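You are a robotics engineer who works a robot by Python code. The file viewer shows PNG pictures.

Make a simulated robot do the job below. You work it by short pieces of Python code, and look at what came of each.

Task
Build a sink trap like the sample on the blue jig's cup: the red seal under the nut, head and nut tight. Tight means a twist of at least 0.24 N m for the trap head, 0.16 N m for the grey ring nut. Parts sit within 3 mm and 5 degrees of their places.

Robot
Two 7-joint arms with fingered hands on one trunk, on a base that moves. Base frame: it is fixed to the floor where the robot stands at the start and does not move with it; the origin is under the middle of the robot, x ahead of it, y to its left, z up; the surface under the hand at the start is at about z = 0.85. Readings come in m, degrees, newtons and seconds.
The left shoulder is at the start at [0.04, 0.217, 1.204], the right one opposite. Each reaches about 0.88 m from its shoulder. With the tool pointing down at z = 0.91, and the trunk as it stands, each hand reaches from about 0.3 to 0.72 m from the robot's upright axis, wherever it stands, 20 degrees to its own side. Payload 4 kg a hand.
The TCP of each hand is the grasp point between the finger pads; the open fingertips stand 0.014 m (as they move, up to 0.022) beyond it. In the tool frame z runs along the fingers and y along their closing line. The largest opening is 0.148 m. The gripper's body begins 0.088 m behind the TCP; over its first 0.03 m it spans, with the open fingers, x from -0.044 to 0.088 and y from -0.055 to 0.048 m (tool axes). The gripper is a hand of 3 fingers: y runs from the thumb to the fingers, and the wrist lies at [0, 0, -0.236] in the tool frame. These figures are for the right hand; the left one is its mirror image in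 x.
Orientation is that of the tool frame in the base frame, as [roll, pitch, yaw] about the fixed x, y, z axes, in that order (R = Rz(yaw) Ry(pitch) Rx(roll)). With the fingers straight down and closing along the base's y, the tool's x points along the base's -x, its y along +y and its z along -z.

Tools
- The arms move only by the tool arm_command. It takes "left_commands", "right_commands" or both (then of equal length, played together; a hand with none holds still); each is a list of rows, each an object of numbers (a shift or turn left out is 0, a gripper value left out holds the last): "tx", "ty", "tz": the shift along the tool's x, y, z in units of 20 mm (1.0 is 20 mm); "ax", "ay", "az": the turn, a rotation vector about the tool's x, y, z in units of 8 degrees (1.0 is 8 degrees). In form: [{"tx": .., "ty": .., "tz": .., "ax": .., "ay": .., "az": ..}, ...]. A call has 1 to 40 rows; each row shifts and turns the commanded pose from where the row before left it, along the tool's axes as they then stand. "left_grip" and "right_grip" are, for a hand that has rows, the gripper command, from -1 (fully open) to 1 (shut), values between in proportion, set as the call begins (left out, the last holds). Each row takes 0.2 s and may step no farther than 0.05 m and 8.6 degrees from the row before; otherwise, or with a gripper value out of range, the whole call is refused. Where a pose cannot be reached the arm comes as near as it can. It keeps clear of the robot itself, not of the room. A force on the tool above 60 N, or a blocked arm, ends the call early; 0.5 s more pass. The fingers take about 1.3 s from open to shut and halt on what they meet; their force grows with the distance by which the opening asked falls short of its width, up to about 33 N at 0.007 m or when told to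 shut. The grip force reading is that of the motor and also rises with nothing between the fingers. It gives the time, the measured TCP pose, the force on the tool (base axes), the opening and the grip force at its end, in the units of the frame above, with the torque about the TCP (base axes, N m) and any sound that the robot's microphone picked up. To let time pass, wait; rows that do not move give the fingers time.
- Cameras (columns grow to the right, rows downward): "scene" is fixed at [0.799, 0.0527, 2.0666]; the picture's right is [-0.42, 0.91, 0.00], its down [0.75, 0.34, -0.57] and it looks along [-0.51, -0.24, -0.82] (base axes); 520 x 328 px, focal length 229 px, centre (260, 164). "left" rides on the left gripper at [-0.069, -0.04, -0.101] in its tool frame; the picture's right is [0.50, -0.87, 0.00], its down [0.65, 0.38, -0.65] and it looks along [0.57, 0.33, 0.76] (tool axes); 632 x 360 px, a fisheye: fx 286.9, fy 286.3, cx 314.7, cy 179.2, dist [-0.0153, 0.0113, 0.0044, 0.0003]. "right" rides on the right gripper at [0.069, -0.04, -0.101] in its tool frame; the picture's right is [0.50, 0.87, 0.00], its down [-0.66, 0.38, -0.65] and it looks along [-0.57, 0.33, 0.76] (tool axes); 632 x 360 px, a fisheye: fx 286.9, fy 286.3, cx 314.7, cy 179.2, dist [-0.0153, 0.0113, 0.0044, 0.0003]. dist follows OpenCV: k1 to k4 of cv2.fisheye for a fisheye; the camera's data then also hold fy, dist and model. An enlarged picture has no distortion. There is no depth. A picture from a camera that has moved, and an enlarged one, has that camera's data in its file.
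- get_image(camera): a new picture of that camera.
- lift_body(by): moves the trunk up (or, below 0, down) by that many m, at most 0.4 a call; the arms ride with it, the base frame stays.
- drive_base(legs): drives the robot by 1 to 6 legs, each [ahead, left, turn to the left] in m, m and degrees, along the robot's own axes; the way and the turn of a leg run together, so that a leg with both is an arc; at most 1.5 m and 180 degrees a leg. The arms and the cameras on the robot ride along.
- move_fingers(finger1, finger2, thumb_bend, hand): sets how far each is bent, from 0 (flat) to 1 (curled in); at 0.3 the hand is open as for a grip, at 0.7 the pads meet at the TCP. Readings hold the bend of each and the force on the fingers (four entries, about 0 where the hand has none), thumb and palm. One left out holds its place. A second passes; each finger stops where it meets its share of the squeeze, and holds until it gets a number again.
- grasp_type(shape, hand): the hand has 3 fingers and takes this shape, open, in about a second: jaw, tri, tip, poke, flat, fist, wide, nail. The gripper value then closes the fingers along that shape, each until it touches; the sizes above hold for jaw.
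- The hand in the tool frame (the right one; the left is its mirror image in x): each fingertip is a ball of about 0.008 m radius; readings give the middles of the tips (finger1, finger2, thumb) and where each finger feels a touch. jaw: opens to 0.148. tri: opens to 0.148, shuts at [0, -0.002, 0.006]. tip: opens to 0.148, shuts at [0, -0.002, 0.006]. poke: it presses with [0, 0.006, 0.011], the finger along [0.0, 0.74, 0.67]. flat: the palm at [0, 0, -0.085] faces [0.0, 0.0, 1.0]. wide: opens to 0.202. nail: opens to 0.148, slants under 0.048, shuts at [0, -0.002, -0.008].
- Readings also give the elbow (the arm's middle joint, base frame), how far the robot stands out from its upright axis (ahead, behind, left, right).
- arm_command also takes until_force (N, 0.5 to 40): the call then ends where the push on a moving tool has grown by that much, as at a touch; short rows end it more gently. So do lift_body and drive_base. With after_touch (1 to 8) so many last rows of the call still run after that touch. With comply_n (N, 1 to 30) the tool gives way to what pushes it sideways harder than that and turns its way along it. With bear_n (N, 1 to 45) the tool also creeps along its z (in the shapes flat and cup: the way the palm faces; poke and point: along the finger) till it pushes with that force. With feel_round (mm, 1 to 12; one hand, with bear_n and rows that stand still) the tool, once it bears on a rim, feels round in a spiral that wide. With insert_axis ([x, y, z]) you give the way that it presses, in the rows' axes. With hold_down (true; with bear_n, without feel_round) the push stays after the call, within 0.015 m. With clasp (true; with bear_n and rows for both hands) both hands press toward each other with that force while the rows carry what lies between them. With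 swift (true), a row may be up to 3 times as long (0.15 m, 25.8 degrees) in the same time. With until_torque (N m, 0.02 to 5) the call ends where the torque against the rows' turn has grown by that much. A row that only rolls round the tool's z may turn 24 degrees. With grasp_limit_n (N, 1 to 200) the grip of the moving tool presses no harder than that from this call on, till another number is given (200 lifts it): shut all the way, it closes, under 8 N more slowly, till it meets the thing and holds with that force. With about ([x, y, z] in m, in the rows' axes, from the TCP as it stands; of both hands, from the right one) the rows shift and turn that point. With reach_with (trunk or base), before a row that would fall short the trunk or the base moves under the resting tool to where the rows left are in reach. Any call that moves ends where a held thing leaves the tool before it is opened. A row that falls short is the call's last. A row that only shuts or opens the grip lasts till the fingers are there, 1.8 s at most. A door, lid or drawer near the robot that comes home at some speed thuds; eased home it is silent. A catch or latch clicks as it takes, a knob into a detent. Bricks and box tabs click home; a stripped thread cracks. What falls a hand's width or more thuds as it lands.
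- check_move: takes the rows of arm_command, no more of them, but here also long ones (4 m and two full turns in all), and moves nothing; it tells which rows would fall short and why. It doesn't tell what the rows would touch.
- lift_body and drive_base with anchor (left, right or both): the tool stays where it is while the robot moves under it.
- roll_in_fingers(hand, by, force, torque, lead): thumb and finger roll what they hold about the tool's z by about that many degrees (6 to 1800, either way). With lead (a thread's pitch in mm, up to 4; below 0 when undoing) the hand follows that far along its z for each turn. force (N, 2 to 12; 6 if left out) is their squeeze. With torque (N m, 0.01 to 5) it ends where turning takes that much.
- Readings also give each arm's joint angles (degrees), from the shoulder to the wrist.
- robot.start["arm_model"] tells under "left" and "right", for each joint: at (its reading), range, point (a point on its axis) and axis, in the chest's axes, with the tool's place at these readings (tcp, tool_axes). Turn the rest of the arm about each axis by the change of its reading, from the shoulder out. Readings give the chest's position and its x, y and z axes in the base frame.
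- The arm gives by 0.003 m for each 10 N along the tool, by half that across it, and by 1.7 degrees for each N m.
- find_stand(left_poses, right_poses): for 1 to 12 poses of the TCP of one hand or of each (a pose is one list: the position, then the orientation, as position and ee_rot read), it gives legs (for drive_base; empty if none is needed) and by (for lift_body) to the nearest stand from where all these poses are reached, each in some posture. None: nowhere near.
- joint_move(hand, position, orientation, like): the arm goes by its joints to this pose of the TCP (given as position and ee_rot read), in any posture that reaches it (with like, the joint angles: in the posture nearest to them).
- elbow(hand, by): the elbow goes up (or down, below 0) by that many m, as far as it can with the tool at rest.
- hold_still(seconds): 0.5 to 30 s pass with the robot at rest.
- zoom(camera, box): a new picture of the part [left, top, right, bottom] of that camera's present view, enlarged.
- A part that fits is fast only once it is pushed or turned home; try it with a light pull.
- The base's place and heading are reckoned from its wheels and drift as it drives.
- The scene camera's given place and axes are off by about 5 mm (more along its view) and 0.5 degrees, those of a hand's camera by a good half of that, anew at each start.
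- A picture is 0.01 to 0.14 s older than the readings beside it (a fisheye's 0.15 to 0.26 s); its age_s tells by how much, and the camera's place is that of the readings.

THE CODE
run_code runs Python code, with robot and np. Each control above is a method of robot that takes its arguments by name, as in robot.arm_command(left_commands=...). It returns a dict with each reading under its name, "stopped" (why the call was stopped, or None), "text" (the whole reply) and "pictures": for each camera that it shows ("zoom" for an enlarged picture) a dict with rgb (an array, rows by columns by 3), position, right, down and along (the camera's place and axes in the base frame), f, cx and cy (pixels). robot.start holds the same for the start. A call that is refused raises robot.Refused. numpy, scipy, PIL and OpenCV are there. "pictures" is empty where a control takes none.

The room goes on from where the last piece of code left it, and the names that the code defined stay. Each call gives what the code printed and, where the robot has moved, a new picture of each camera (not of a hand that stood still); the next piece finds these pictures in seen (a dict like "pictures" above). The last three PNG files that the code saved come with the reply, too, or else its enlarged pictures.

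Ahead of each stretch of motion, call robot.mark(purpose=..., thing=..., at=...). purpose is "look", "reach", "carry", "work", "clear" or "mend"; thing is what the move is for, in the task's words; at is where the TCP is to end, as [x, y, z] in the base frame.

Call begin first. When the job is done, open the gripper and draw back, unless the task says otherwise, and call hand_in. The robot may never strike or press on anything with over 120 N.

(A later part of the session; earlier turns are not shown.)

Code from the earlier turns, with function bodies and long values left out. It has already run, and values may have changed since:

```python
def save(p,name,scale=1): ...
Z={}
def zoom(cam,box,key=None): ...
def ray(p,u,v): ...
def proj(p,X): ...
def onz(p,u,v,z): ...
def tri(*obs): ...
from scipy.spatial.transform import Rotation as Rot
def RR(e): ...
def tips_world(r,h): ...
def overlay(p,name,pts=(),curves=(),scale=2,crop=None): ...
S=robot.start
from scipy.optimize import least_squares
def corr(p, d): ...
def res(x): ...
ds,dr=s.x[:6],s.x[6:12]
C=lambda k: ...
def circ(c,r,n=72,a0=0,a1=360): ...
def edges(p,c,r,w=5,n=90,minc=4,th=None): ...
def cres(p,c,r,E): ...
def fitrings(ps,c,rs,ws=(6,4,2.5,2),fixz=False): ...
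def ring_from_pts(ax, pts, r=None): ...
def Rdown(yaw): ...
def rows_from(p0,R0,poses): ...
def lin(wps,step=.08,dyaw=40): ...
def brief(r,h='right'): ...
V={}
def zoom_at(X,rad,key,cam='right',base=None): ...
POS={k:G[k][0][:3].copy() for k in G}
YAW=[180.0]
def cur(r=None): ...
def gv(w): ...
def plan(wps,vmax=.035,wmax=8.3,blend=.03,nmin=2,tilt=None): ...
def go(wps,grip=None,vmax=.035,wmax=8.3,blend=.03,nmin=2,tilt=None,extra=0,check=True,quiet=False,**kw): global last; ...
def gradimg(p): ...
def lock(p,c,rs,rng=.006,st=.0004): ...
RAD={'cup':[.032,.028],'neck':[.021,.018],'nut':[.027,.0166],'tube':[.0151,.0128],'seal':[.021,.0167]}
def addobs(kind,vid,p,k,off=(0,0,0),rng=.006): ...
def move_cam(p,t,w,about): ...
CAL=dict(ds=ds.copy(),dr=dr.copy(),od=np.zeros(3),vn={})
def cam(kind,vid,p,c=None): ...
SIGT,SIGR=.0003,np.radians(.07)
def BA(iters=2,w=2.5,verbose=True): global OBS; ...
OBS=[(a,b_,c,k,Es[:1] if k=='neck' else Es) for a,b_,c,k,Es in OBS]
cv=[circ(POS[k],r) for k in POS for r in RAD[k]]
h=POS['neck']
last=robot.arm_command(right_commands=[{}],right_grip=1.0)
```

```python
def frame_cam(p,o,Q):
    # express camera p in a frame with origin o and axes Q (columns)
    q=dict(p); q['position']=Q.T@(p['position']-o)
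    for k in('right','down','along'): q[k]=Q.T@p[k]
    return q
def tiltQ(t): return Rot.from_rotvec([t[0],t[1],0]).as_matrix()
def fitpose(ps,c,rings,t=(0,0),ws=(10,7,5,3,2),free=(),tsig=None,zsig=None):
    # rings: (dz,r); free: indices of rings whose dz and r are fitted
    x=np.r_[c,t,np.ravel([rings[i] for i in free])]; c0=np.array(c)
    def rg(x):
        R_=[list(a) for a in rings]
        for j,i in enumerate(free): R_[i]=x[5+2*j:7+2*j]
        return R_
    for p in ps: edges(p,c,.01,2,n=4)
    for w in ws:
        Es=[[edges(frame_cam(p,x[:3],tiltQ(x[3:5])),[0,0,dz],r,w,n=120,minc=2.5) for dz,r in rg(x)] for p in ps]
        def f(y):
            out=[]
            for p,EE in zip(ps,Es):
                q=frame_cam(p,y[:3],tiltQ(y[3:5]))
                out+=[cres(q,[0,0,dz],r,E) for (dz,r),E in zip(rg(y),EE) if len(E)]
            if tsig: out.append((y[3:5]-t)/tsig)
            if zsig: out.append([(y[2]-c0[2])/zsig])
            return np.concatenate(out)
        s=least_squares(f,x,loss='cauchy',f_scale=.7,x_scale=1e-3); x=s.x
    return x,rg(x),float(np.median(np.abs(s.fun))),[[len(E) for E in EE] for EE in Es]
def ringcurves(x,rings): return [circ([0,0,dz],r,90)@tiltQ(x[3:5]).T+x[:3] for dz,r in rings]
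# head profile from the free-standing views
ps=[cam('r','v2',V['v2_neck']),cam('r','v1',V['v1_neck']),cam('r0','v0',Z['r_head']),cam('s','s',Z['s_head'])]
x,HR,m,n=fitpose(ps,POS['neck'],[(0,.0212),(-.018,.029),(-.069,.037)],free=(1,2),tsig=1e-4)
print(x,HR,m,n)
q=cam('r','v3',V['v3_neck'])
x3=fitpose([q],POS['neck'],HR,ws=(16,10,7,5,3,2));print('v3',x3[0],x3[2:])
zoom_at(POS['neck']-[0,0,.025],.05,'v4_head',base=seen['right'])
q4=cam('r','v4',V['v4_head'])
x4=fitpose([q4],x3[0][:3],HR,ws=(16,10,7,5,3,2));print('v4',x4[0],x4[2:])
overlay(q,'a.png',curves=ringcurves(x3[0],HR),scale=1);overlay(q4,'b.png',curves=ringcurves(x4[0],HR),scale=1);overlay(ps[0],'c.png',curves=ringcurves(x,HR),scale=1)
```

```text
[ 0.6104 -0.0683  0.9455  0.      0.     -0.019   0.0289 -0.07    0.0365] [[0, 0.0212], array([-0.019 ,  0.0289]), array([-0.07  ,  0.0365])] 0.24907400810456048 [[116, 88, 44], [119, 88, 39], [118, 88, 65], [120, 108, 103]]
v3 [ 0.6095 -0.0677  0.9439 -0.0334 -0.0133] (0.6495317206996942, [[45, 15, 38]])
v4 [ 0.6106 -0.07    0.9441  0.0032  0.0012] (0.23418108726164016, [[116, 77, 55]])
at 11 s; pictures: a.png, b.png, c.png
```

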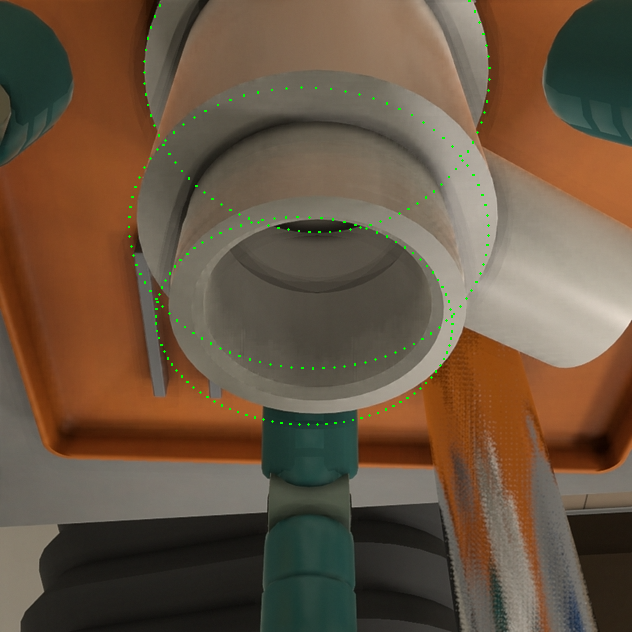

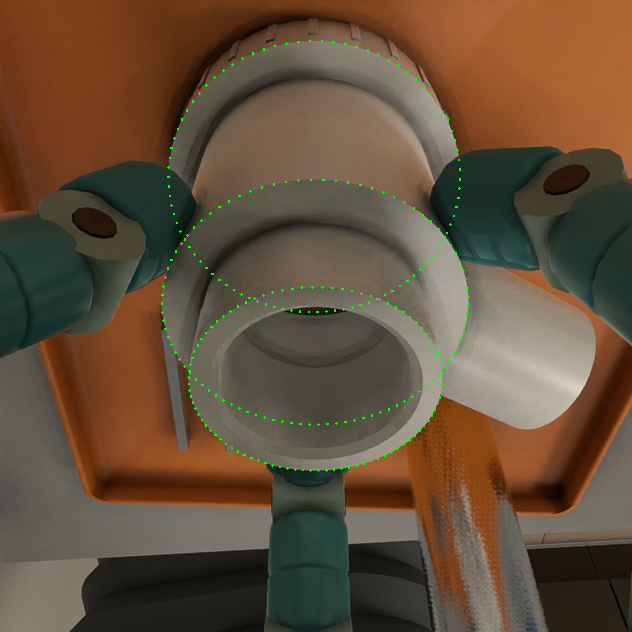

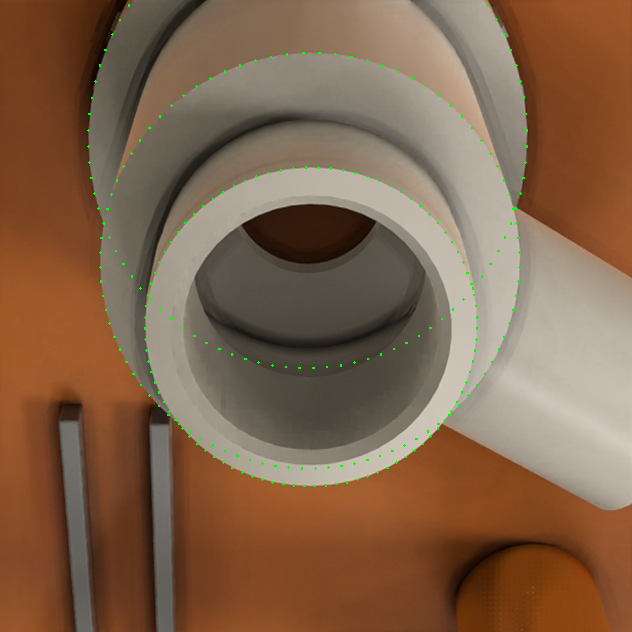

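```python
best=None
for dx in(0,.001,.002):
  for dy in(-.001,0,.001):
    for dz in(0,-.0015):
        o=fitpose([q],POS['neck']+[dx,dy,dz],HR,ws=(10,7,5,3,2),tsig=.005)
        sc=sum(o[3][0])/(0.3+o[2])
        if best is None or sc>best[0]: best=(sc,o)
x3=best[1];print(x3[0],x3[2:])
overlay(q,'a.png',curves=ringcurves(x3[0],HR),scale=1)
for k in ['v3_neck','v4_head','v2_neck']: print({a:b for a,b in V[k].items() if a in('position','right','down','along','f','cx','cy')})
print({a:b for a,b in seen['right'].items() if a in('position','right','down','along')})
```

```text
[ 0.611  -0.0703  0.9429 -0.0013 -0.0018] (0.20085951008788813, [[116, 81, 37]])
{'position': array([ 0.6863, -0.0914,  1.0204]), 'right': array([-0.2999, -0.954 ,  0.0017]), 'down': array([-0.7194,  0.2274,  0.6564]), 'along': array([-0.6266,  0.1956, -0.7544]), 'f': 742.2, 'cx': 313.2, 'cy': 284.4}
{'position': array([ 0.6865, -0.0915,  1.0202]), 'right': array([-0.2996, -0.954 ,  0.0014]), 'down': array([-0.7197,  0.227 ,  0.6562]), 'along': array([-0.6263,  0.1956, -0.7546]), 'f': 627.1, 'cx': 313.4, 'cy': 352.8}
{'position': array([ 0.6858, -0.0888,  1.112 ]), 'right': array([-0.3088, -0.9511,  0.0007]), 'down': array([-0.7181,  0.2336,  0.6556]), 'along': array([-0.6238,  0.2019, -0.7552]), 'f': 1352.8, 'cx': 295.1, 'cy': 756.2}
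{'position': array([ 0.6865, -0.0915,  1.0202]), 'right': array([-0.2996, -0.954 ,  0.0014]), 'down': array([-0.7197,  0.227 ,  0.6562]), 'along': array([-0.6263,  0.1956, -0.7546])}
at 11 s; pictures: a.png
```

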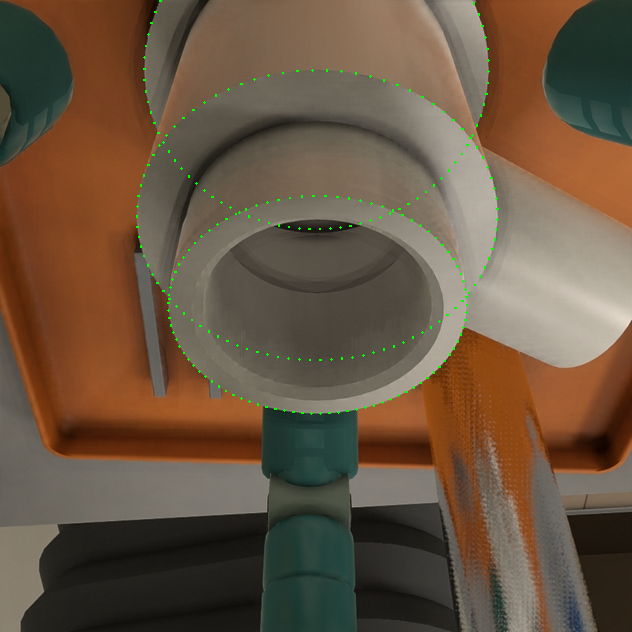

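```python
TC={'v0':(S['right_position'],S['right_ee_rot']),'v1':([0.4711,-0.1592,1.1222],[179.9,0,179.8]),'v2':([0.6111,-0.0661,1.0103],[179.9,0,-47.9]),'v3':([0.61,-0.0678,0.9205],[179.8,.1,-47.6]),'v4':(last['right_position'],last['right_ee_rot'])}
PV={'v0':Z['r_cup'],'v1':V['v1_cup'],'v2':V['v2_cup'],'v3':V['v3_neck'],'v4':V['v4_head']}
MP=[];MR=[]
for k in TC:
    t,e=TC[k];R=RR(e);p=PV[k]
    mp=R.T@(p['position']-t); mr=Rot.from_matrix(R.T@np.array([p['right'],p['down'],p['along']]).T)
    MP.append(mp);MR.append(mr); print(k,mp,mr.as_euler('xyz',degrees=True))
```

```text
v0 [ 0.0682 -0.0404 -0.1017] [-40.6582   0.0518  60.101 ]
v1 [ 0.0688 -0.0381 -0.1019] [-40.8543   0.0699  60.0104]
v2 [ 0.0669 -0.04   -0.1018] [-40.9143  -0.0456  60.0853]
v3 [ 0.0687 -0.0401 -0.1002] [-40.8383  -0.0232  59.8524]
v4 [ 0.0686 -0.0402 -0.1002] [-40.8711   0.0439  59.8357]
at 11 s; pictures: none, as the robot has not moved
```

```python
MPOS=np.array([.0688,-.0397,-.1012]); MROT=RR([-40.85,0,60])
def toolcam(p,t,e):
    R=RR(e); q=dict(p); q['position']=np.array(t)+R@MPOS
    q['right'],q['down'],q['along']=(R@MROT).T; return q
def avgcam(p,t,e):
    q=toolcam(p,t,e); q['position']=(q['position']+p['position'])/2
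    for k in('right','down','along'): q[k]=(q[k]+p[k])/2
    return q
def relcam(p,r=None):
    r=r or last
    return corr(toolcam(p,r['right_position'],r['right_ee_rot']),CAL['dr'])
OBS=[o for o in OBS if o[1]!='v3']
OBS.append(('r','v3',V['v3_neck'],'neck',[edges(q,x3[0][:3],.0212,3)]))
OBS=[(kind,vid,p if kind=='s' else avgcam(p,*TC[vid]),k,Es) for kind,vid,p,k,Es in OBS]
SIGT,SIGR=.0006,np.radians(.08)
BA(2)
def in_tool(x,r=None):
    r=r or last; R=RR(r['right_ee_rot']); return R.T@(x[:3]-r['right_position']), R.T@(tiltQ(x[3:5])@[0,0,-1])
x4=fitpose([relcam(V['v4_head'])],[.6106,-.07,.9441],HR,ws=(16,10,7,5,3,2)); print(x4[0],x4[2:],in_tool(x4[0]))
HEAD_T=in_tool(x4[0])
```

```text
dr [ 0.0014  0.002   0.0034  0.     -0.0022 -0.    ] sd [0.0008 0.002  0.0021 0.001  0.003  0.0034]
ds [-0.0083 -0.0126 -0.003  -0.0026 -0.0038 -0.0101] od [ 0.0003 -0.0004 -0.0015]
v0 [ 0.     -0.      0.0005 -0.0002 -0.0004 -0.0001]
v1 [ 0.0001  0.0001 -0.0002 -0.0001  0.0007 -0.0001]
v2 [-0.0001 -0.0005 -0.0007 -0.0002  0.0002  0.0003]
v3 [ 0.      0.0005  0.0004  0.0003  0.0002 -0.0002]
cup [ 0.5236 -0.3102  0.9353] [0.0322 0.0281]
neck [ 0.6116 -0.0694  0.9425] [0.0213]
nut [ 0.6955 -0.146   0.8779] [0.0272 0.0167]
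tube [ 0.4993 -0.0858  0.9847] [0.0153 0.0131]
seal [ 0.7063 -0.0478  0.8618] [0.0211 0.0172]
[('s', 'cup', [0.0, 0.25]), ('v0', 'cup', [0.0, 0.0]), ('s', 'neck', [0.0]), ('v0', 'neck', [0.25]), ('s', 'nut', [0.0, 0.25]), ('v0', 'nut', [0.0, 0.0]), ('s', 'tube', [0.25, 0.0]), ('v0', 'tube', [0.25, 0.25]), ('s', 'seal', [0.0, 0.25]), ('v0', 'seal', [0.0, 0.25]), ('v1', 'cup', [0.0, 0.0]), ('v1', 'neck', [0.0]), ('v1', 'nut', [0.0, 0.25]), ('v1', 'tube', [0.25, 0.12]), ('v1', 'seal', [0.0, 0.25]), ('v2', 'cup', [0.0, 0.0]), ('v2', 'neck', [0.0]), ('v2', 'tube', [0.25, 0.25]), ('v2', 'nut', [0.0, 0.25]), ('v3', 'neck', [0.25])]
[ 0.6116 -0.0699  0.9443  0.0039 -0.0001] (0.23649949674868462, [[117, 78, 57]]) (array([ 0.0023,  0.0004, -0.0241]), array([-0.0011, -0.0044,  1.    ]))
at 11 s; pictures: none, as the robot has not moved
```

```python
c=POS['cup']; p,_,_=cur()
off=Rdown(440)@HEAD_T[0]
robot.mark(purpose='carry',thing='trap head',at=[float(c[0]),float(c[1]),0.995])
go([[p[0],p[1],1.0,312.4],[.57,-.19,1.045,376],[c[0]-off[0],c[1]-off[1],1.032,440]],blend=.03)
```

```text
t 15.3 stopped None
  position [0.5246, -0.3134, 1.0324]
  ee_rot [179.8, -0.2, 80.2]
  force [0.2, 0.9, -1.7]
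  ft_torque [-0.02, -0.01, 0.0]
  grip_width 0.0491
  gripper_force 33.3
  bend [0.55, 0.56, 0.58]
  finger forces [35.9, 36.4, 0.0, 0.0, 14.0, 0.0]
  fingertips [[0.0312, 0.0169, 0.0064], [-0.031, 0.0157, 0.0055], [-0.0001, -0.0265, 0.0038]]
  joint angles [122.1, 69.5, -118.7, 108.1, -113.4, 106.6, -168.4]
  + right_touch [[0.0291, 0.0149, 0.0064], [-0.0269, 0.0148, 0.0058], [-0.0001, -0.0218, 0.0044]]
  + right joints allow a turn about the tool's z of [350.0, 0.0]
at 15 s; pictures: scene, right
```

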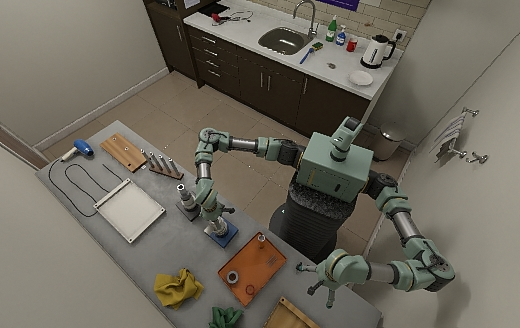

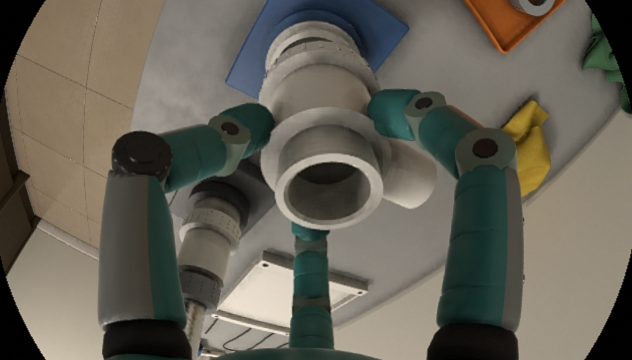

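```python
def fitmulti(ps,c,rings,steps=(-.003,0,.003),tsig=None,t=(0,0),zs=(0,),ws=(14,9,6,4,2),zsig=None):
    best=None
    for dx in steps:
      for dy in steps:
        for dz in zs:
            o=fitpose(ps,np.array(c)+[dx,dy,dz],rings,t=t,ws=ws,tsig=tsig,zsig=zsig)
            sc=sum(map(sum,o[3]))/(0.5+o[2])
            if best is None or sc>best[0]: best=(sc,o)
    return best[1]
def tool2w(v,r=None):
    r=r or last; return np.array(r['right_position'])+RR(r['right_ee_rot'])@np.array(v)
zoom('right',[200,10,440,245]); V['v5_head']=zoom('right',[200,10,440,245])
V['v5_cup']=zoom('right',[245,0,385,110])
q5=relcam(V['v5_head'])
x5=fitmulti([q5],tool2w([.002,.004,-.024]),HR,steps=(-.002,0,.002)); print(x5[0],x5[2:],in_tool(x5[0]))
overlay(q5,'a.png',curves=ringcurves(x5[0],HR),scale=2)
overlay(relcam(V['v5_cup']),'b.png',curves=[circ(POS['cup'],r) for r in RAD['cup']]+[circ(POS['cup']-[0,0,.016],.0365)],scale=1)
```

```text
[ 0.5319 -0.3132  1.0525  0.0222  0.0377] (0.2343697243444495, [[119, 77, 48]]) (array([ 0.0015,  0.0072, -0.0201]), array([ 0.012 , -0.0444,  0.9989]))
at 15 s; pictures: a.png, b.png
```

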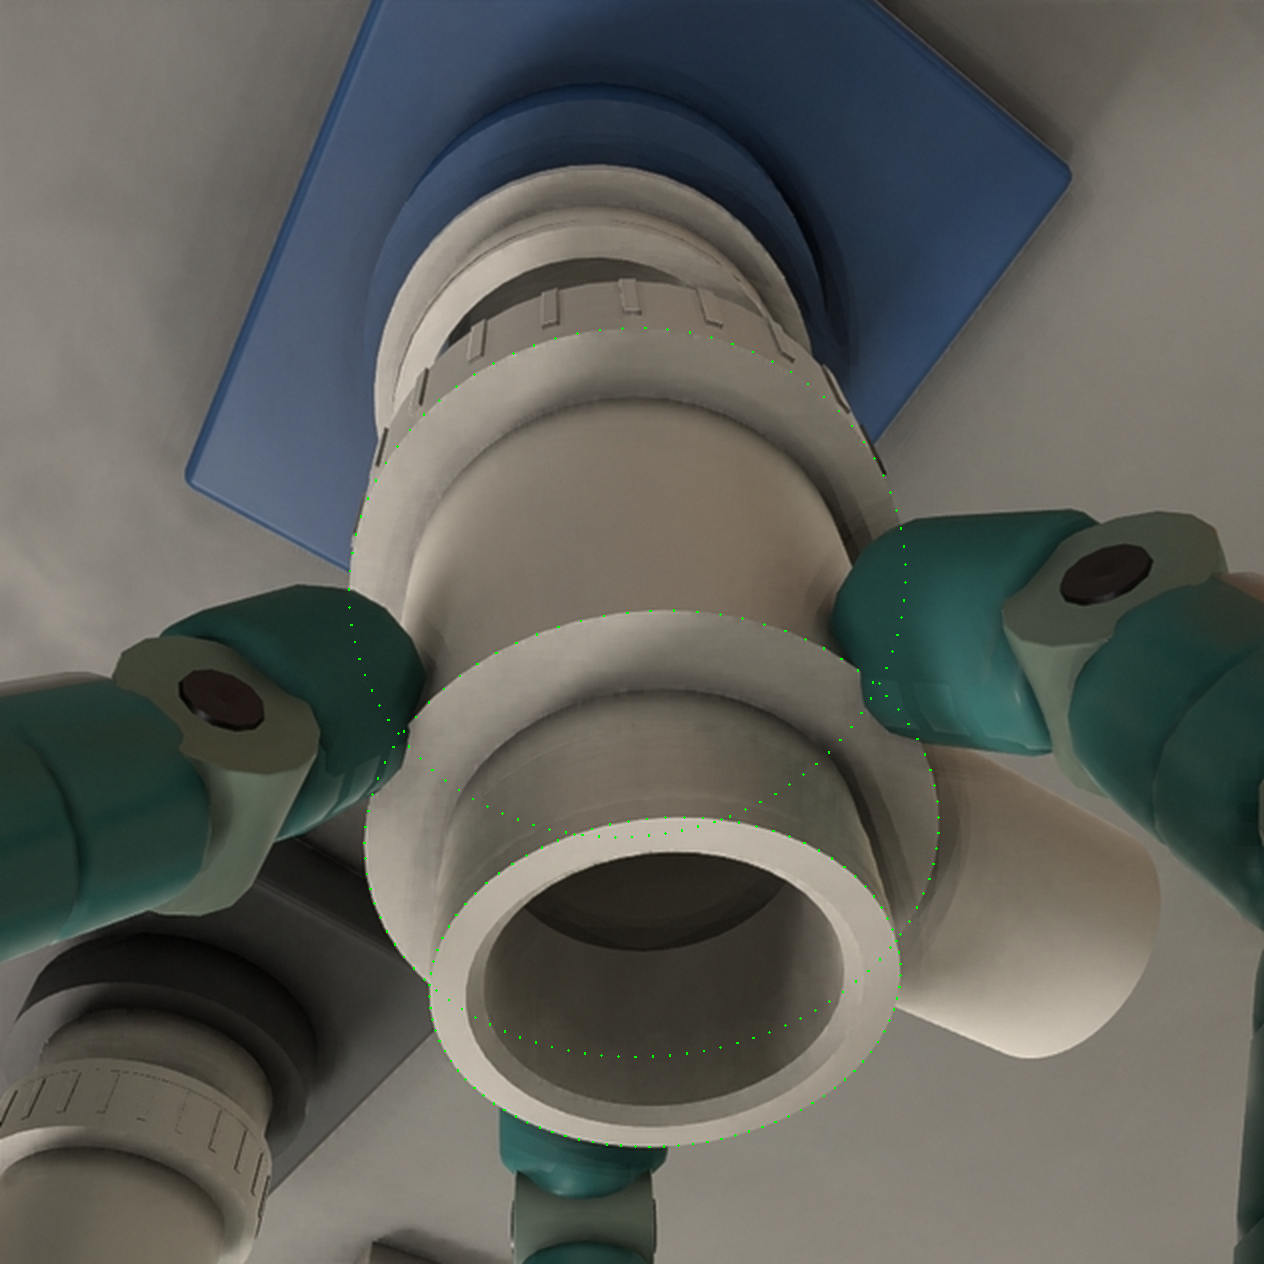

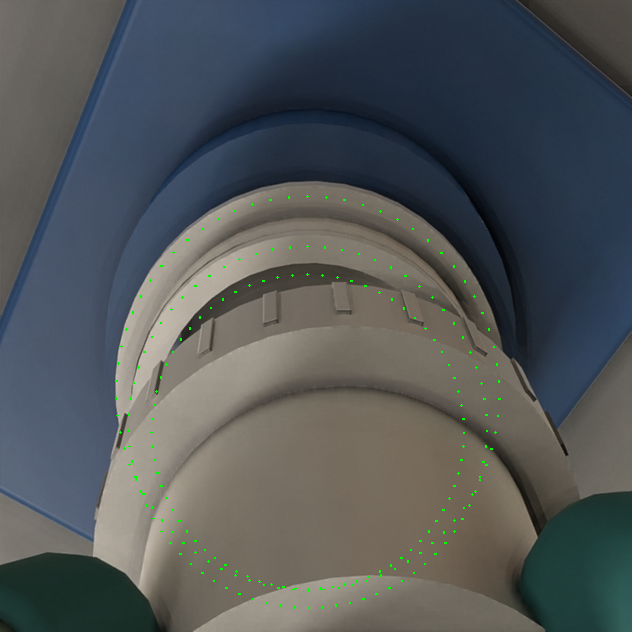

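```python
def vc(key,vid): return cam('r',vid,avgcam(V[key],*TC[vid]))
pc0=cam('r0','v0',avgcam(Z['r_cup'],*TC['v0']))
ps=[pc0,vc('v1_cup','v1'),vc('v2_cup','v2'),cam('s','s',Z['s_cup'])]
print('boss',ring_from_pts(POS['cup']-[0,0,.045],[(pc0,300,291),(pc0,380,311),(pc0,455,420),(pc0,200,355),(pc0,240,301)]))
xc,CR,m,n=fitpose(ps,POS['cup'],[(0,.0322),(0,.0281),(-.016,.0365),(-.047,.0445)],free=(2,3),tsig=1e-4,ws=(8,6,4,2));print(xc,CR,m,n)
overlay(pc0,'a.png',curves=ringcurves(xc,CR),scale=1)
qc=relcam(V['v5_cup'])
xc5=fitmulti([qc,q5],POS['cup']+[0,.001,0],CR,steps=(-.001,0,.001),tsig=1e-3,zs=(0,-.002),ws=(8,6,4,2),zsig=.001); print(xc5[0],xc5[2:])
overlay(qc,'b.png',curves=ringcurves(xc5[0],CR),scale=1)
```

```text
boss (array([0.8943, 0.0424]), np.float64(0.0006788259751303385))
[ 0.5236 -0.3102  0.9353  0.     -0.     -0.0142  0.0367 -0.0511  0.0448] [[0, 0.0322], [0, 0.0281], array([-0.0142,  0.0367]), array([-0.0511,  0.0448])] 0.24301904885596767 [[120, 118, 72, 54], [113, 120, 80, 50], [120, 120, 69, 50], [110, 120, 103, 57]]
[ 0.5235 -0.3084  0.9353  0.012   0.0003] (0.3834036208552185, [[48, 48, 42, 28], [56, 47, 66, 24]])
at 15 s; pictures: a.png, b.png
```

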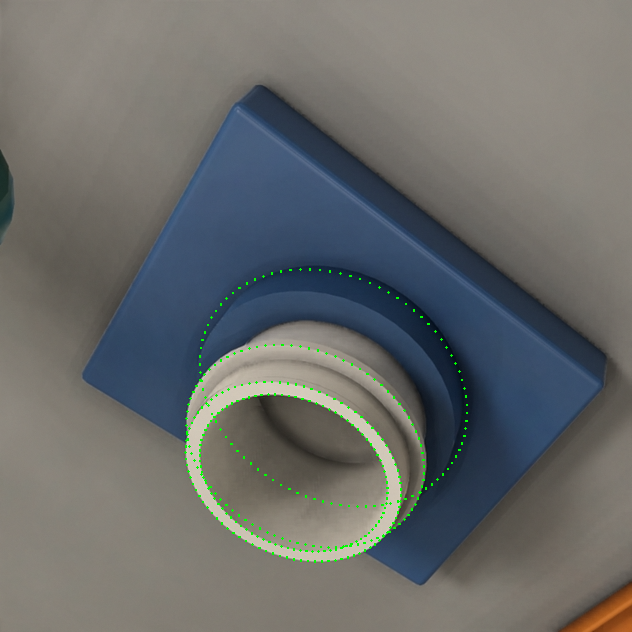

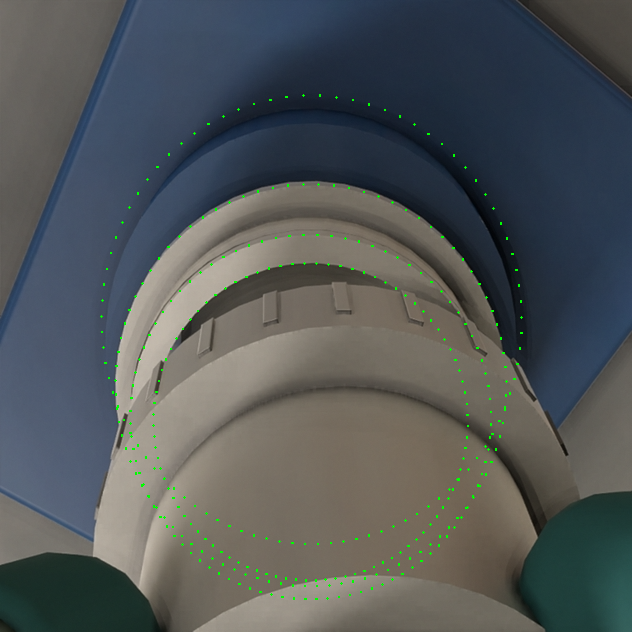

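```python
xc,CR,m,n=fitpose(ps,POS['cup'],[(0,.0322),(0,.0281),(-.0142,.0367),(-.041,.0424)],free=(2,3),tsig=1e-4,ws=(4,3,2));print(xc,CR,m,n)
xc5=fitmulti([qc,q5],POS['cup']+[0,.0015,0],CR,steps=(-.001,0,.001),tsig=1e-4,zs=(0,-.002),ws=(6,4,2),zsig=.001); print(xc5[0],xc5[2:])
overlay(qc,'b.png',curves=ringcurves(xc5[0],CR),scale=1)
ax=tiltQ(x5[0][3:5])@[0,0,-1]; bot=x5[0][:3]+ax*.088; print('head bottom',bot,'cup',xc5[0][:3])
# collar bottom edge
q=frame_cam(qc,x5[0][:3],tiltQ(x5[0][3:5])); print(ring_from_pts(np.array([0,0,-.088]),[(q,305,283),(q,380,284),(q,240,299),(q,440,305)],r=.0365))
```

```text
[ 0.5236 -0.3102  0.9353  0.     -0.     -0.0142  0.0367 -0.0404  0.0422] [[0, 0.0322], [0, 0.0281], array([-0.0142,  0.0367]), array([-0.0404,  0.0422])] 0.2264964351615174 [[120, 118, 72, 75], [113, 120, 79, 78], [120, 120, 69, 75], [110, 120, 103, 81]]
[ 0.5235 -0.3083  0.9361  0.     -0.    ] (0.2807842765585669, [[52, 46, 39, 62], [56, 47, 54, 62]])
head bottom [ 0.5286 -0.3113  0.9646] cup [ 0.5235 -0.3083  0.9361]
(array([-0.0895,  0.    ]), np.float64(0.00028318921080845716))
at 15 s; pictures: b.png
```

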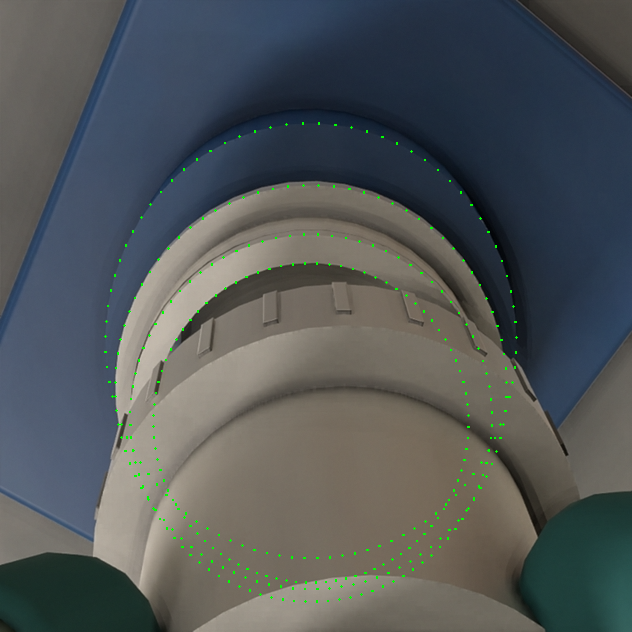

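```python
def align_rows(pt,axt,target,n=3,r=None):
    r=r or last; p0=np.array(r['right_position']); R0=RR(r['right_ee_rot'])
    a=R0@axt; a/=np.linalg.norm(a); w=np.cross(a,[0,0,-1.]); s=np.linalg.norm(w); w=w/max(s,1e-9)*np.arcsin(s)
    P0=p0+R0@pt; poses=[]
    v=np.minimum(1,np.minimum(np.arange(n)+.7,n-np.arange(n)-.3)/2.2); U=np.cumsum(v)/v.sum()
    for u in U:
        R=Rot.from_rotvec(w*u).as_matrix()@R0
        ux=min(1,u*1.3); d=np.array(target)-P0
        poses.append((P0+d*[ux,ux,u]-R@pt,R))
    return rows_from(p0,R0,poses)
top_t,ax_t=in_tool(x5[0]); bot_t=top_t+ax_t*.089
rows=align_rows(bot_t,ax_t,xc5[0][:3]+[0,0,.005],n=4)
print(robot.check_move(right_commands=rows)['text'])
last=robot.arm_command(right_commands=rows); brief(last)
def meas_head(key,guess_t):
    V[key+'_head']=zoom('right',[200,10,440,245]); V[key+'_cup']=zoom('right',[240,0,390,115])
    q=relcam(V[key+'_head']); qc=relcam(V[key+'_cup'])
    x=fitmulti([q],tool2w(guess_t),HR,steps=(-.0015,0,.0015)); 
    xc=fitmulti([qc,q],POS['cup']+[0,.001,0],CR[2:],steps=(-.001,0,.001),tsig=1e-4,ws=(6,4,2),zsig=.0005)
    ax=tiltQ(x[0][3:5])@[0,0,-1]
    print('head',x[0],x[2:],in_tool(x[0]),'bottom',x[0][:3]+ax*.089); print('cup',xc[0],xc[2:])
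    overlay(q,'a.png',curves=ringcurves(x[0],HR),scale=1); overlay(qc,'b.png',curves=ringcurves(xc[0],CR)+ringcurves(x[0],[(-.089,.0365)]),scale=1)
    return x[0],xc[0]
x6,xc6=meas_head('v6',top_t)
```

```text
every row is in reach
right fingertips at the last pose, as now bent (base frame): [[0.539, -0.281, 1.004], [0.527, -0.342, 1.004], [0.49, -0.304, 1.004]]
t 16.8 stopped None
  position [0.5168, -0.3095, 1.0091]
  ee_rot [177.7, 0.8, 80.1]
  force [0.2, -1.1, -1.0]
  ft_torque [-0.01, -0.01, 0.0]
  grip_width 0.0491
  gripper_force 33.0
  bend [0.55, 0.56, 0.58]
  finger forces [36.1, 36.5, 0.0, 0.0, 13.4, 0.0]
  fingertips [[0.0312, 0.0169, 0.0064], [-0.0301, 0.0161, 0.0064], [-0.0001, -0.0265, 0.0038]]
  joint angles [119.5, 71.4, -118.6, 113.2, -116.3, 102.6, -162.8]
  + right_touch [[0.028, 0.0147, 0.0058], [-0.027, 0.0145, 0.0063], [0.0003, -0.0221, 0.0045]]
  + right joints allow a turn about the tool's z of [340.0, -10.0]
head [ 0.5234 -0.3089  1.0294 -0.0015  0.0031] (0.22539539704818612, [[119, 78, 54]]) (array([ 0.0015,  0.0072, -0.0201]), array([ 0.012 , -0.0429,  0.999 ])) bottom [ 0.5231 -0.309   0.9404]
cup [ 0.5232 -0.3083  0.9353 -0.      0.    ] (0.26073731933186234, [[57, 68], [47, 66]])
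at 17 s; pictures: scene, right, a.png, b.png
```

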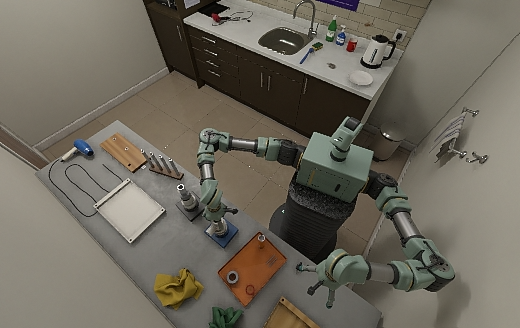

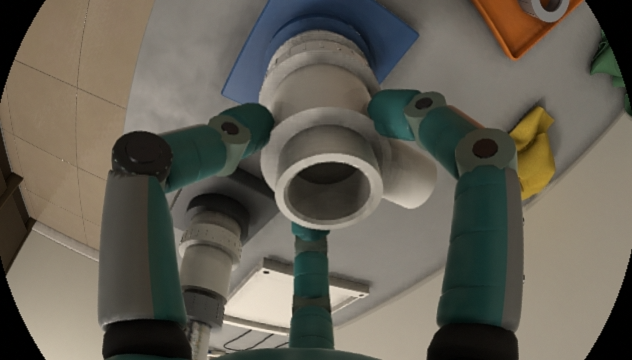

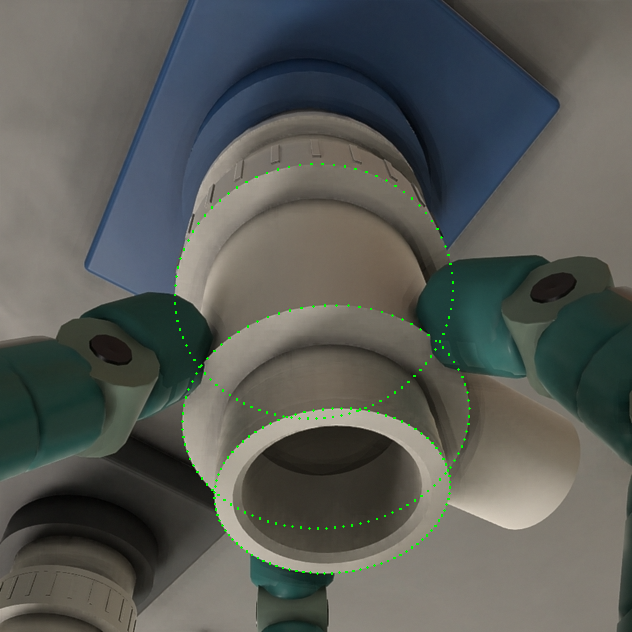

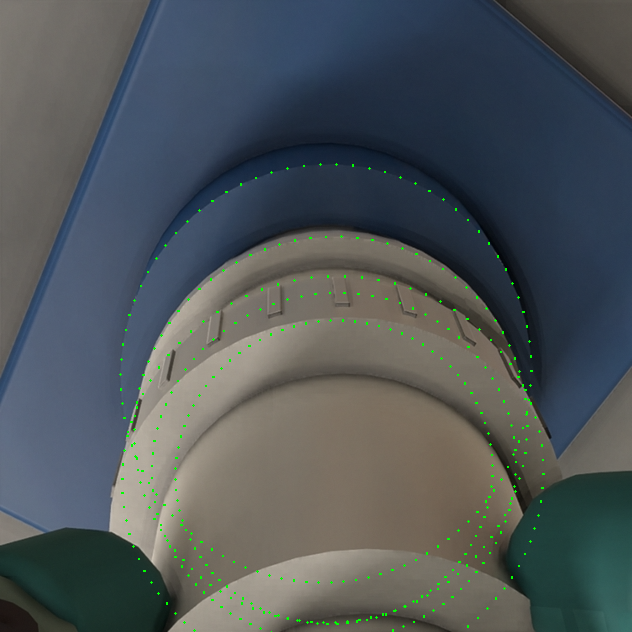

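```python
def wrows(ds_,r=None):
    r=r or last; R=RR(r['right_ee_rot'])
    return [dict(zip(('tx','ty','tz'),map(float,R.T@np.array(d)/.02))) for d in ds_]
rows=wrows([[0,.0006,-.002]]+[[0,0,-.002]]*9)
last=robot.arm_command(right_commands=rows,until_force=4); brief(last)
print('bottom',tool2w(bot_t))
```

```text
t 18.6 stopped stopped in row 7 (right hand): the force on the tool changed by as much as was asked; the commanded pose now lies on the row's line, as far along as the tool got
  position [0.5161, -0.3079, 0.9986]
  ee_rot [177.7, 0.7, 80.1]
  force [0.3, 0.8, -0.8]
  ft_torque [0.05, -0.01, -0.04]
  grip_width 0.0494
  gripper_force 32.9
  bend [0.55, 0.56, 0.58]
  finger forces [36.4, 35.1, 0.0, 0.0, 13.1, 0.0]
  fingertips [[0.0322, 0.0172, 0.0058], [-0.03, 0.0168, 0.0054], [-0.0001, -0.0265, 0.0038]]
  joint angles [118.0, 71.5, -118.5, 113.5, -116.6, 101.0, -161.8]
  + right_touch [[0.0286, 0.0158, 0.0057], [-0.0265, 0.0146, 0.0055], [0.0001, -0.0219, 0.004]]
  + right joints allow a turn about the tool's z of [340.0, -10.0]
  + stopped in row 7 (right hand) the force on the tool changed by as much as was asked; the commanded pose now lies on the row's line, as far along as the tool got
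bottom [ 0.5224 -0.3073  0.9299]
at 19 s; pictures: scene, right
```

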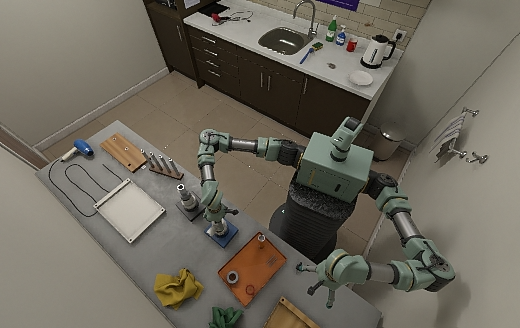

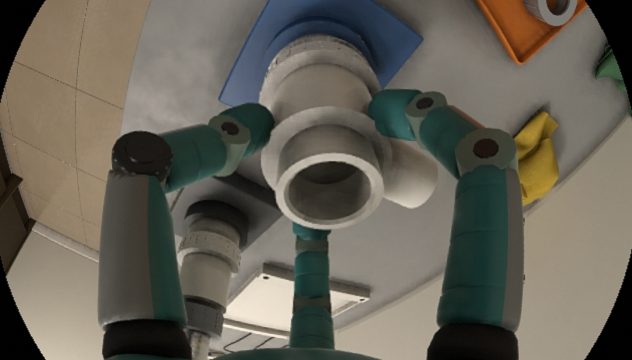

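```python
TC['v5']=([0.5246,-0.3134,1.0324],[179.8,-0.2,80.2]); TC['v6']=([0.5168,-0.3095,1.0091],[177.7,0.8,80.1])
print('pic-tool',avgcam(V['v5_cup'],*TC['v5'])['position']-toolcam(V['v5_cup'],*TC['v5'])['position'],avgcam(V['v6_cup'],*TC['v6'])['position']-toolcam(V['v6_cup'],*TC['v6'])['position'])
qq=corr(toolcam(V['v5_cup'],*TC['v5']),CAL['dr'])
Es=[edges(qq,xc5[0][:3],r,2) for r in RAD['cup']]; Es=[E[np.abs(cres(qq,xc5[0][:3],r,E))<1] for r,E in zip(RAD['cup'],Es)]
OBS.append(('r','v5',avgcam(V['v5_cup'],*TC['v5']),'cup',Es))
BA(1,verbose=False); print(CAL['dr'],CAL['vn'],POS)
x7,xc7=meas_head('v7',top_t)
```

```text
pic-tool [ 0.0001 -0.0001 -0.    ] [0.0002 0.0009 0.0003]
[ 0.0014  0.0026  0.0035  0.     -0.0019 -0.0003] {'v0': array([ 0.    , -0.    ,  0.0003, -0.0003, -0.0002, -0.0001]), 'v1': array([-0.0001,  0.0002, -0.0003, -0.0002,  0.0009, -0.    ]), 'v2': array([-0.    , -0.0005, -0.0006, -0.0003,  0.0002,  0.0003]), 'v3': array([ 0.0001,  0.0006,  0.0007,  0.0004,  0.0004, -0.0002]), 'v5': array([ 0.    , -0.0002, -0.0001, -0.0002,  0.    , -0.    ])} {'cup': array([ 0.5236, -0.3095,  0.9362]), 'neck': array([ 0.6113, -0.0692,  0.9434]), 'nut': array([ 0.695 , -0.1456,  0.8789]), 'tube': array([ 0.4993, -0.0856,  0.9855]), 'seal': array([ 0.7057, -0.0476,  0.8628])}
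head [ 0.523  -0.3075  1.0193  0.0014  0.0019] (0.1986226667533279, [[119, 77, 52]]) (array([ 0.0013,  0.0076, -0.0204]), array([ 0.0133, -0.0422,  0.999 ])) bottom [ 0.5228 -0.3074  0.9303]
cup [ 0.523  -0.3078  0.9359 -0.     -0.    ] (0.3578032486274748, [[40, 69], [37, 70]])
at 19 s; pictures: a.png, b.png
```

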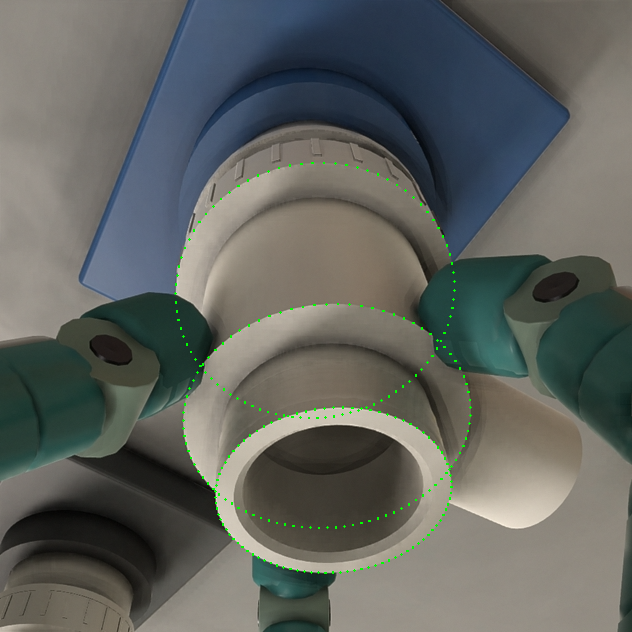

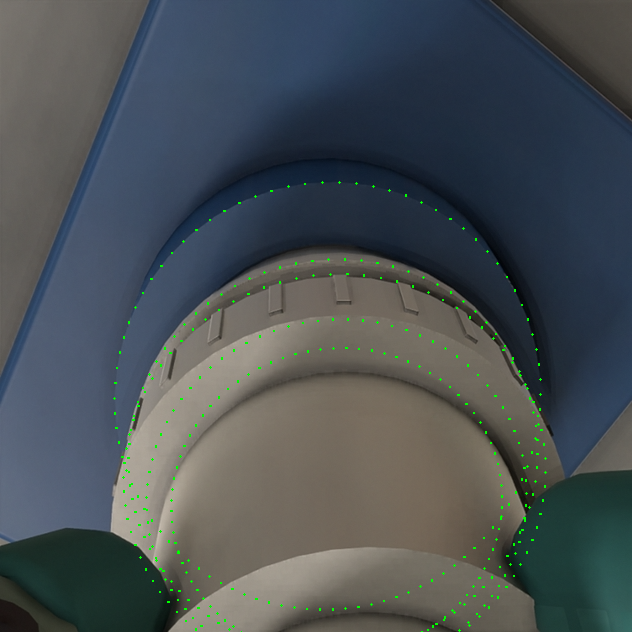

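```python
top_t,ax_t=in_tool(x7); ab=top_t+ax_t*.026-[.0004,.0001,0]
def turn(deg,axt,about,step=8.4,**kw):
    global last
    n=int(np.ceil(abs(deg)/step)); a=np.array(axt)/np.linalg.norm(axt)*deg/n/8
    rows=[dict(ax=float(a[0]),ay=float(a[1]),az=float(a[2]))]*n
    _,_,y0=cur()
    last=robot.arm_command(right_commands=rows,about=[float(v) for v in about],**kw)
    R=RR(last['right_ee_rot']); y=np.degrees(np.arctan2(R[1,0],R[0,0]))
    d=(y0-y+20*np.sign(deg))%360*1.0-20 if deg>0 else -((y-y0+20)%360-20)
    YAW[0]=y0-d; brief(last); print('turned',d,'yaw',YAW[0],'axis point',tool2w(about)); return last
robot.mark(purpose='work',thing='trap head',at=[0.523,-0.309,0.992])
print(tool2w(ab))
turn(126,ax_t,ab,bear_n=4,until_torque=0.3);
```

```text
[ 0.5228 -0.3079  0.9933]
t 22.2 stopped None
  position [0.5277, -0.3016, 0.9977]
  ee_rot [177.9, 0.6, -45.7]
  force [1.3, 1.5, 3.5]
  ft_torque [-0.01, -0.01, 0.06]
  grip_width 0.0487
  gripper_force 32.6
  bend [0.55, 0.56, 0.58]
  finger forces [35.9, 34.9, 0.0, 0.0, 13.1, 0.0]
  fingertips [[0.0322, 0.0172, 0.0058], [-0.03, 0.0168, 0.0054], [0.0001, -0.0264, 0.0049]]
  joint angles [104.7, 68.8, -103.0, 108.0, -120.6, 110.9, -41.9]
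  + right_touch [[0.0284, 0.0154, 0.006], [-0.0257, 0.0157, 0.0065], [0.0005, -0.022, 0.005]]
  + right joints allow a turn about the tool's z of [240.0, -130.0]
turned 125.80000000000001 yaw 314.3 axis point [ 0.5238 -0.307   0.9924]
at 22 s; pictures: scene, right
```

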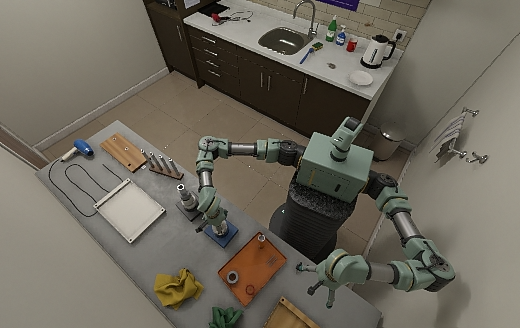

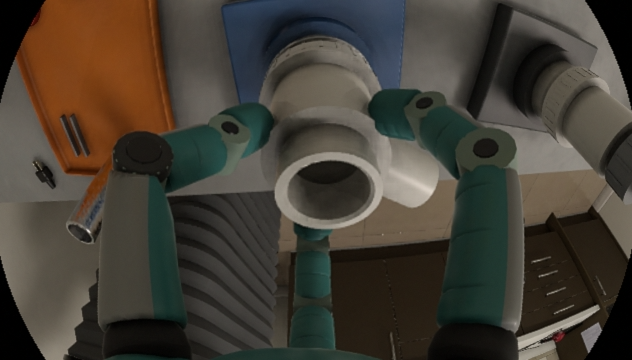

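```python
turn(205,ax_t,ab,bear_n=4,until_torque=0.15);
```

```text
t 27.9 stopped None
  position [0.5175, -0.3116, 0.9957]
  ee_rot [177.6, 0.8, 109.3]
  force [1.9, 2.7, 4.2]
  ft_torque [0.02, 0.04, 0.06]
  grip_width 0.0485
  gripper_force 32.6
  bend [0.55, 0.56, 0.59]
  finger forces [37.2, 36.2, 0.0, 0.0, 13.3, 0.1]
  fingertips [[0.0308, 0.0191, 0.0065], [-0.03, 0.0168, 0.0054], [0.0001, -0.0264, 0.0049]]
  joint angles [81.1, 73.6, -73.3, 112.7, -131.1, 118.7, 158.9]
  + right_touch [[0.0277, 0.0158, 0.0061], [-0.0258, 0.0159, 0.0071], [0.0001, -0.0219, 0.0047]]
  + right joints allow a turn about the tool's z of [40.0, -340.0]
turned 205.0 yaw 109.30000000000001 axis point [ 0.5233 -0.3083  0.9904]
at 28 s; pictures: scene, right
```

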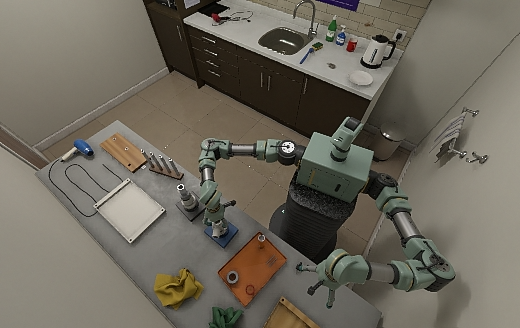

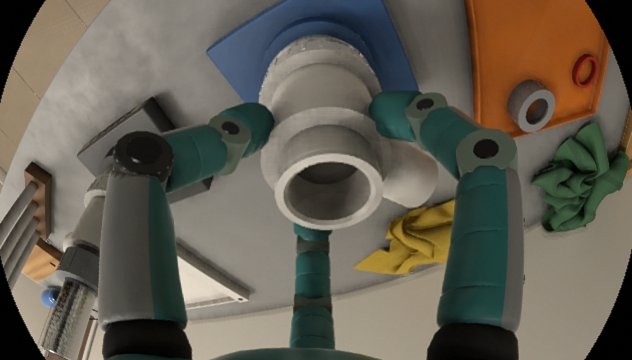

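```python
AX=np.array([.5233,-.3078])
necktop=tool2w(top_t)[2]; print('neck top',necktop)
def spin_rows(deg,mx=23.5):
    for n in range(1,40):
        v=np.minimum(1,np.minimum(np.arange(n)+.6,n-np.arange(n)-.4)/1.6)
        if abs(deg)*v.max()/v.sum()<=mx: break
    return [dict(az=float(deg*a/v.sum()/8)) for a in v]
zt=necktop-.008+.006
rows,Q=plan([[AX[0],AX[1],zt,YAW[0]+14]],vmax=.009,nmin=3)
rows=[{}]+rows+spin_rows(-(436-Q[-1,3]))
print(len(rows),robot.check_move(right_commands=rows)['text'])
last=robot.arm_command(right_commands=rows,right_grip=gv(.072)); YAW[0]=436; brief(last)
```

```text
neck top 1.0164269226492824
20 every row is in reach
right fingertips at the last pose, as now bent (base frame): [[0.548, -0.282, 1.008], [0.532, -0.341, 1.008], [0.496, -0.301, 1.009]]
t 33.5 stopped None
  position [0.522, -0.3086, 1.0147]
  ee_rot [179.8, 0.1, 76.1]
  force [-0.7, 0.2, 0.2]
  ft_torque [0.02, -0.01, -0.03]
  grip_width 0.0724
  gripper_force 0.0
  bend [0.5, 0.5, 0.51]
  finger forces [0.1, 0.0, 0.1, 0.0, 0.0, 0.0]
  fingertips [[0.0392, 0.0221, 0.0054], [-0.038, 0.0217, 0.0064], [0.0002, -0.044, 0.0052]]
  joint angles [112.4, 70.6, -109.6, 109.8, -117.6, 108.0, -162.9]
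  + right joints allow a turn about the tool's z of [360.0, -10.0]
at 33 s; pictures: scene, right
```

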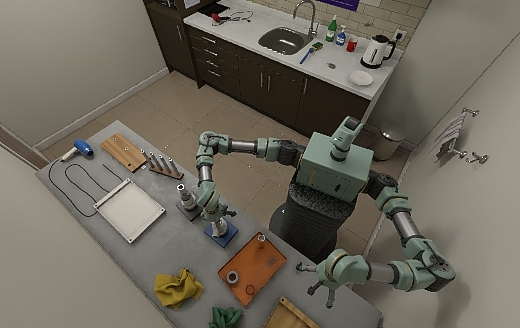

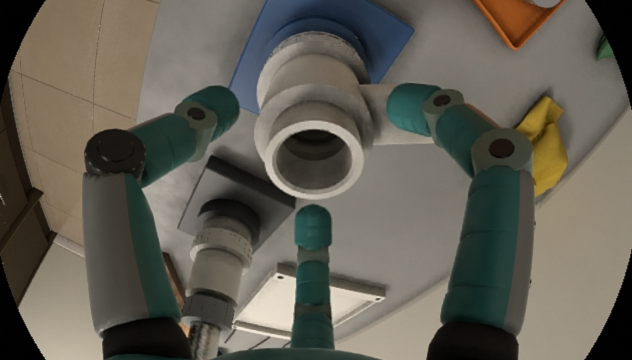

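```python
TC['v8']=(last['right_position'],last['right_ee_rot'])
V['v8_head']=zoom('right',[215,10,425,215]); V['v8_samp']=zoom('right',[150,160,330,340])
q=relcam(V['v8_head'])
x8=fitmulti([q],[*AX,1.0164],HR,steps=(-.0015,0,.0015),tsig=.005); print(x8[0],x8[2:],in_tool(x8[0]))
xc=fitmulti([q],[*AX,.936],CR[3:],steps=(-.001,0,.001),tsig=1e-4,ws=(6,4,2),zsig=.002);print(xc[0],xc[2:])
overlay(q,'a.png',curves=ringcurves(x8[0],HR),scale=1)
qs=relcam(V['v8_samp'])
SA=np.array([.4715,-.5335])
overlay(qs,'b.png',curves=[circ([*SA,z],r) for z,r in[(.8958,.0422),(.942,.0365),(.923,.0365),(.993,.029),(.998,.027),(1.022,.027)]],scale=2)
```

```text
[ 0.5228 -0.3081  1.0185 -0.0011 -0.0009] (0.21131628994889196, [[118, 83, 66]]) (array([ 0.0007,  0.0007, -0.0038]), array([ 0.0009, -0.0024,  1.    ]))
[ 0.5231 -0.3088  0.9371 -0.      0.    ] (0.20269564564976547, [[61]])
at 33 s; pictures: a.png, b.png
```

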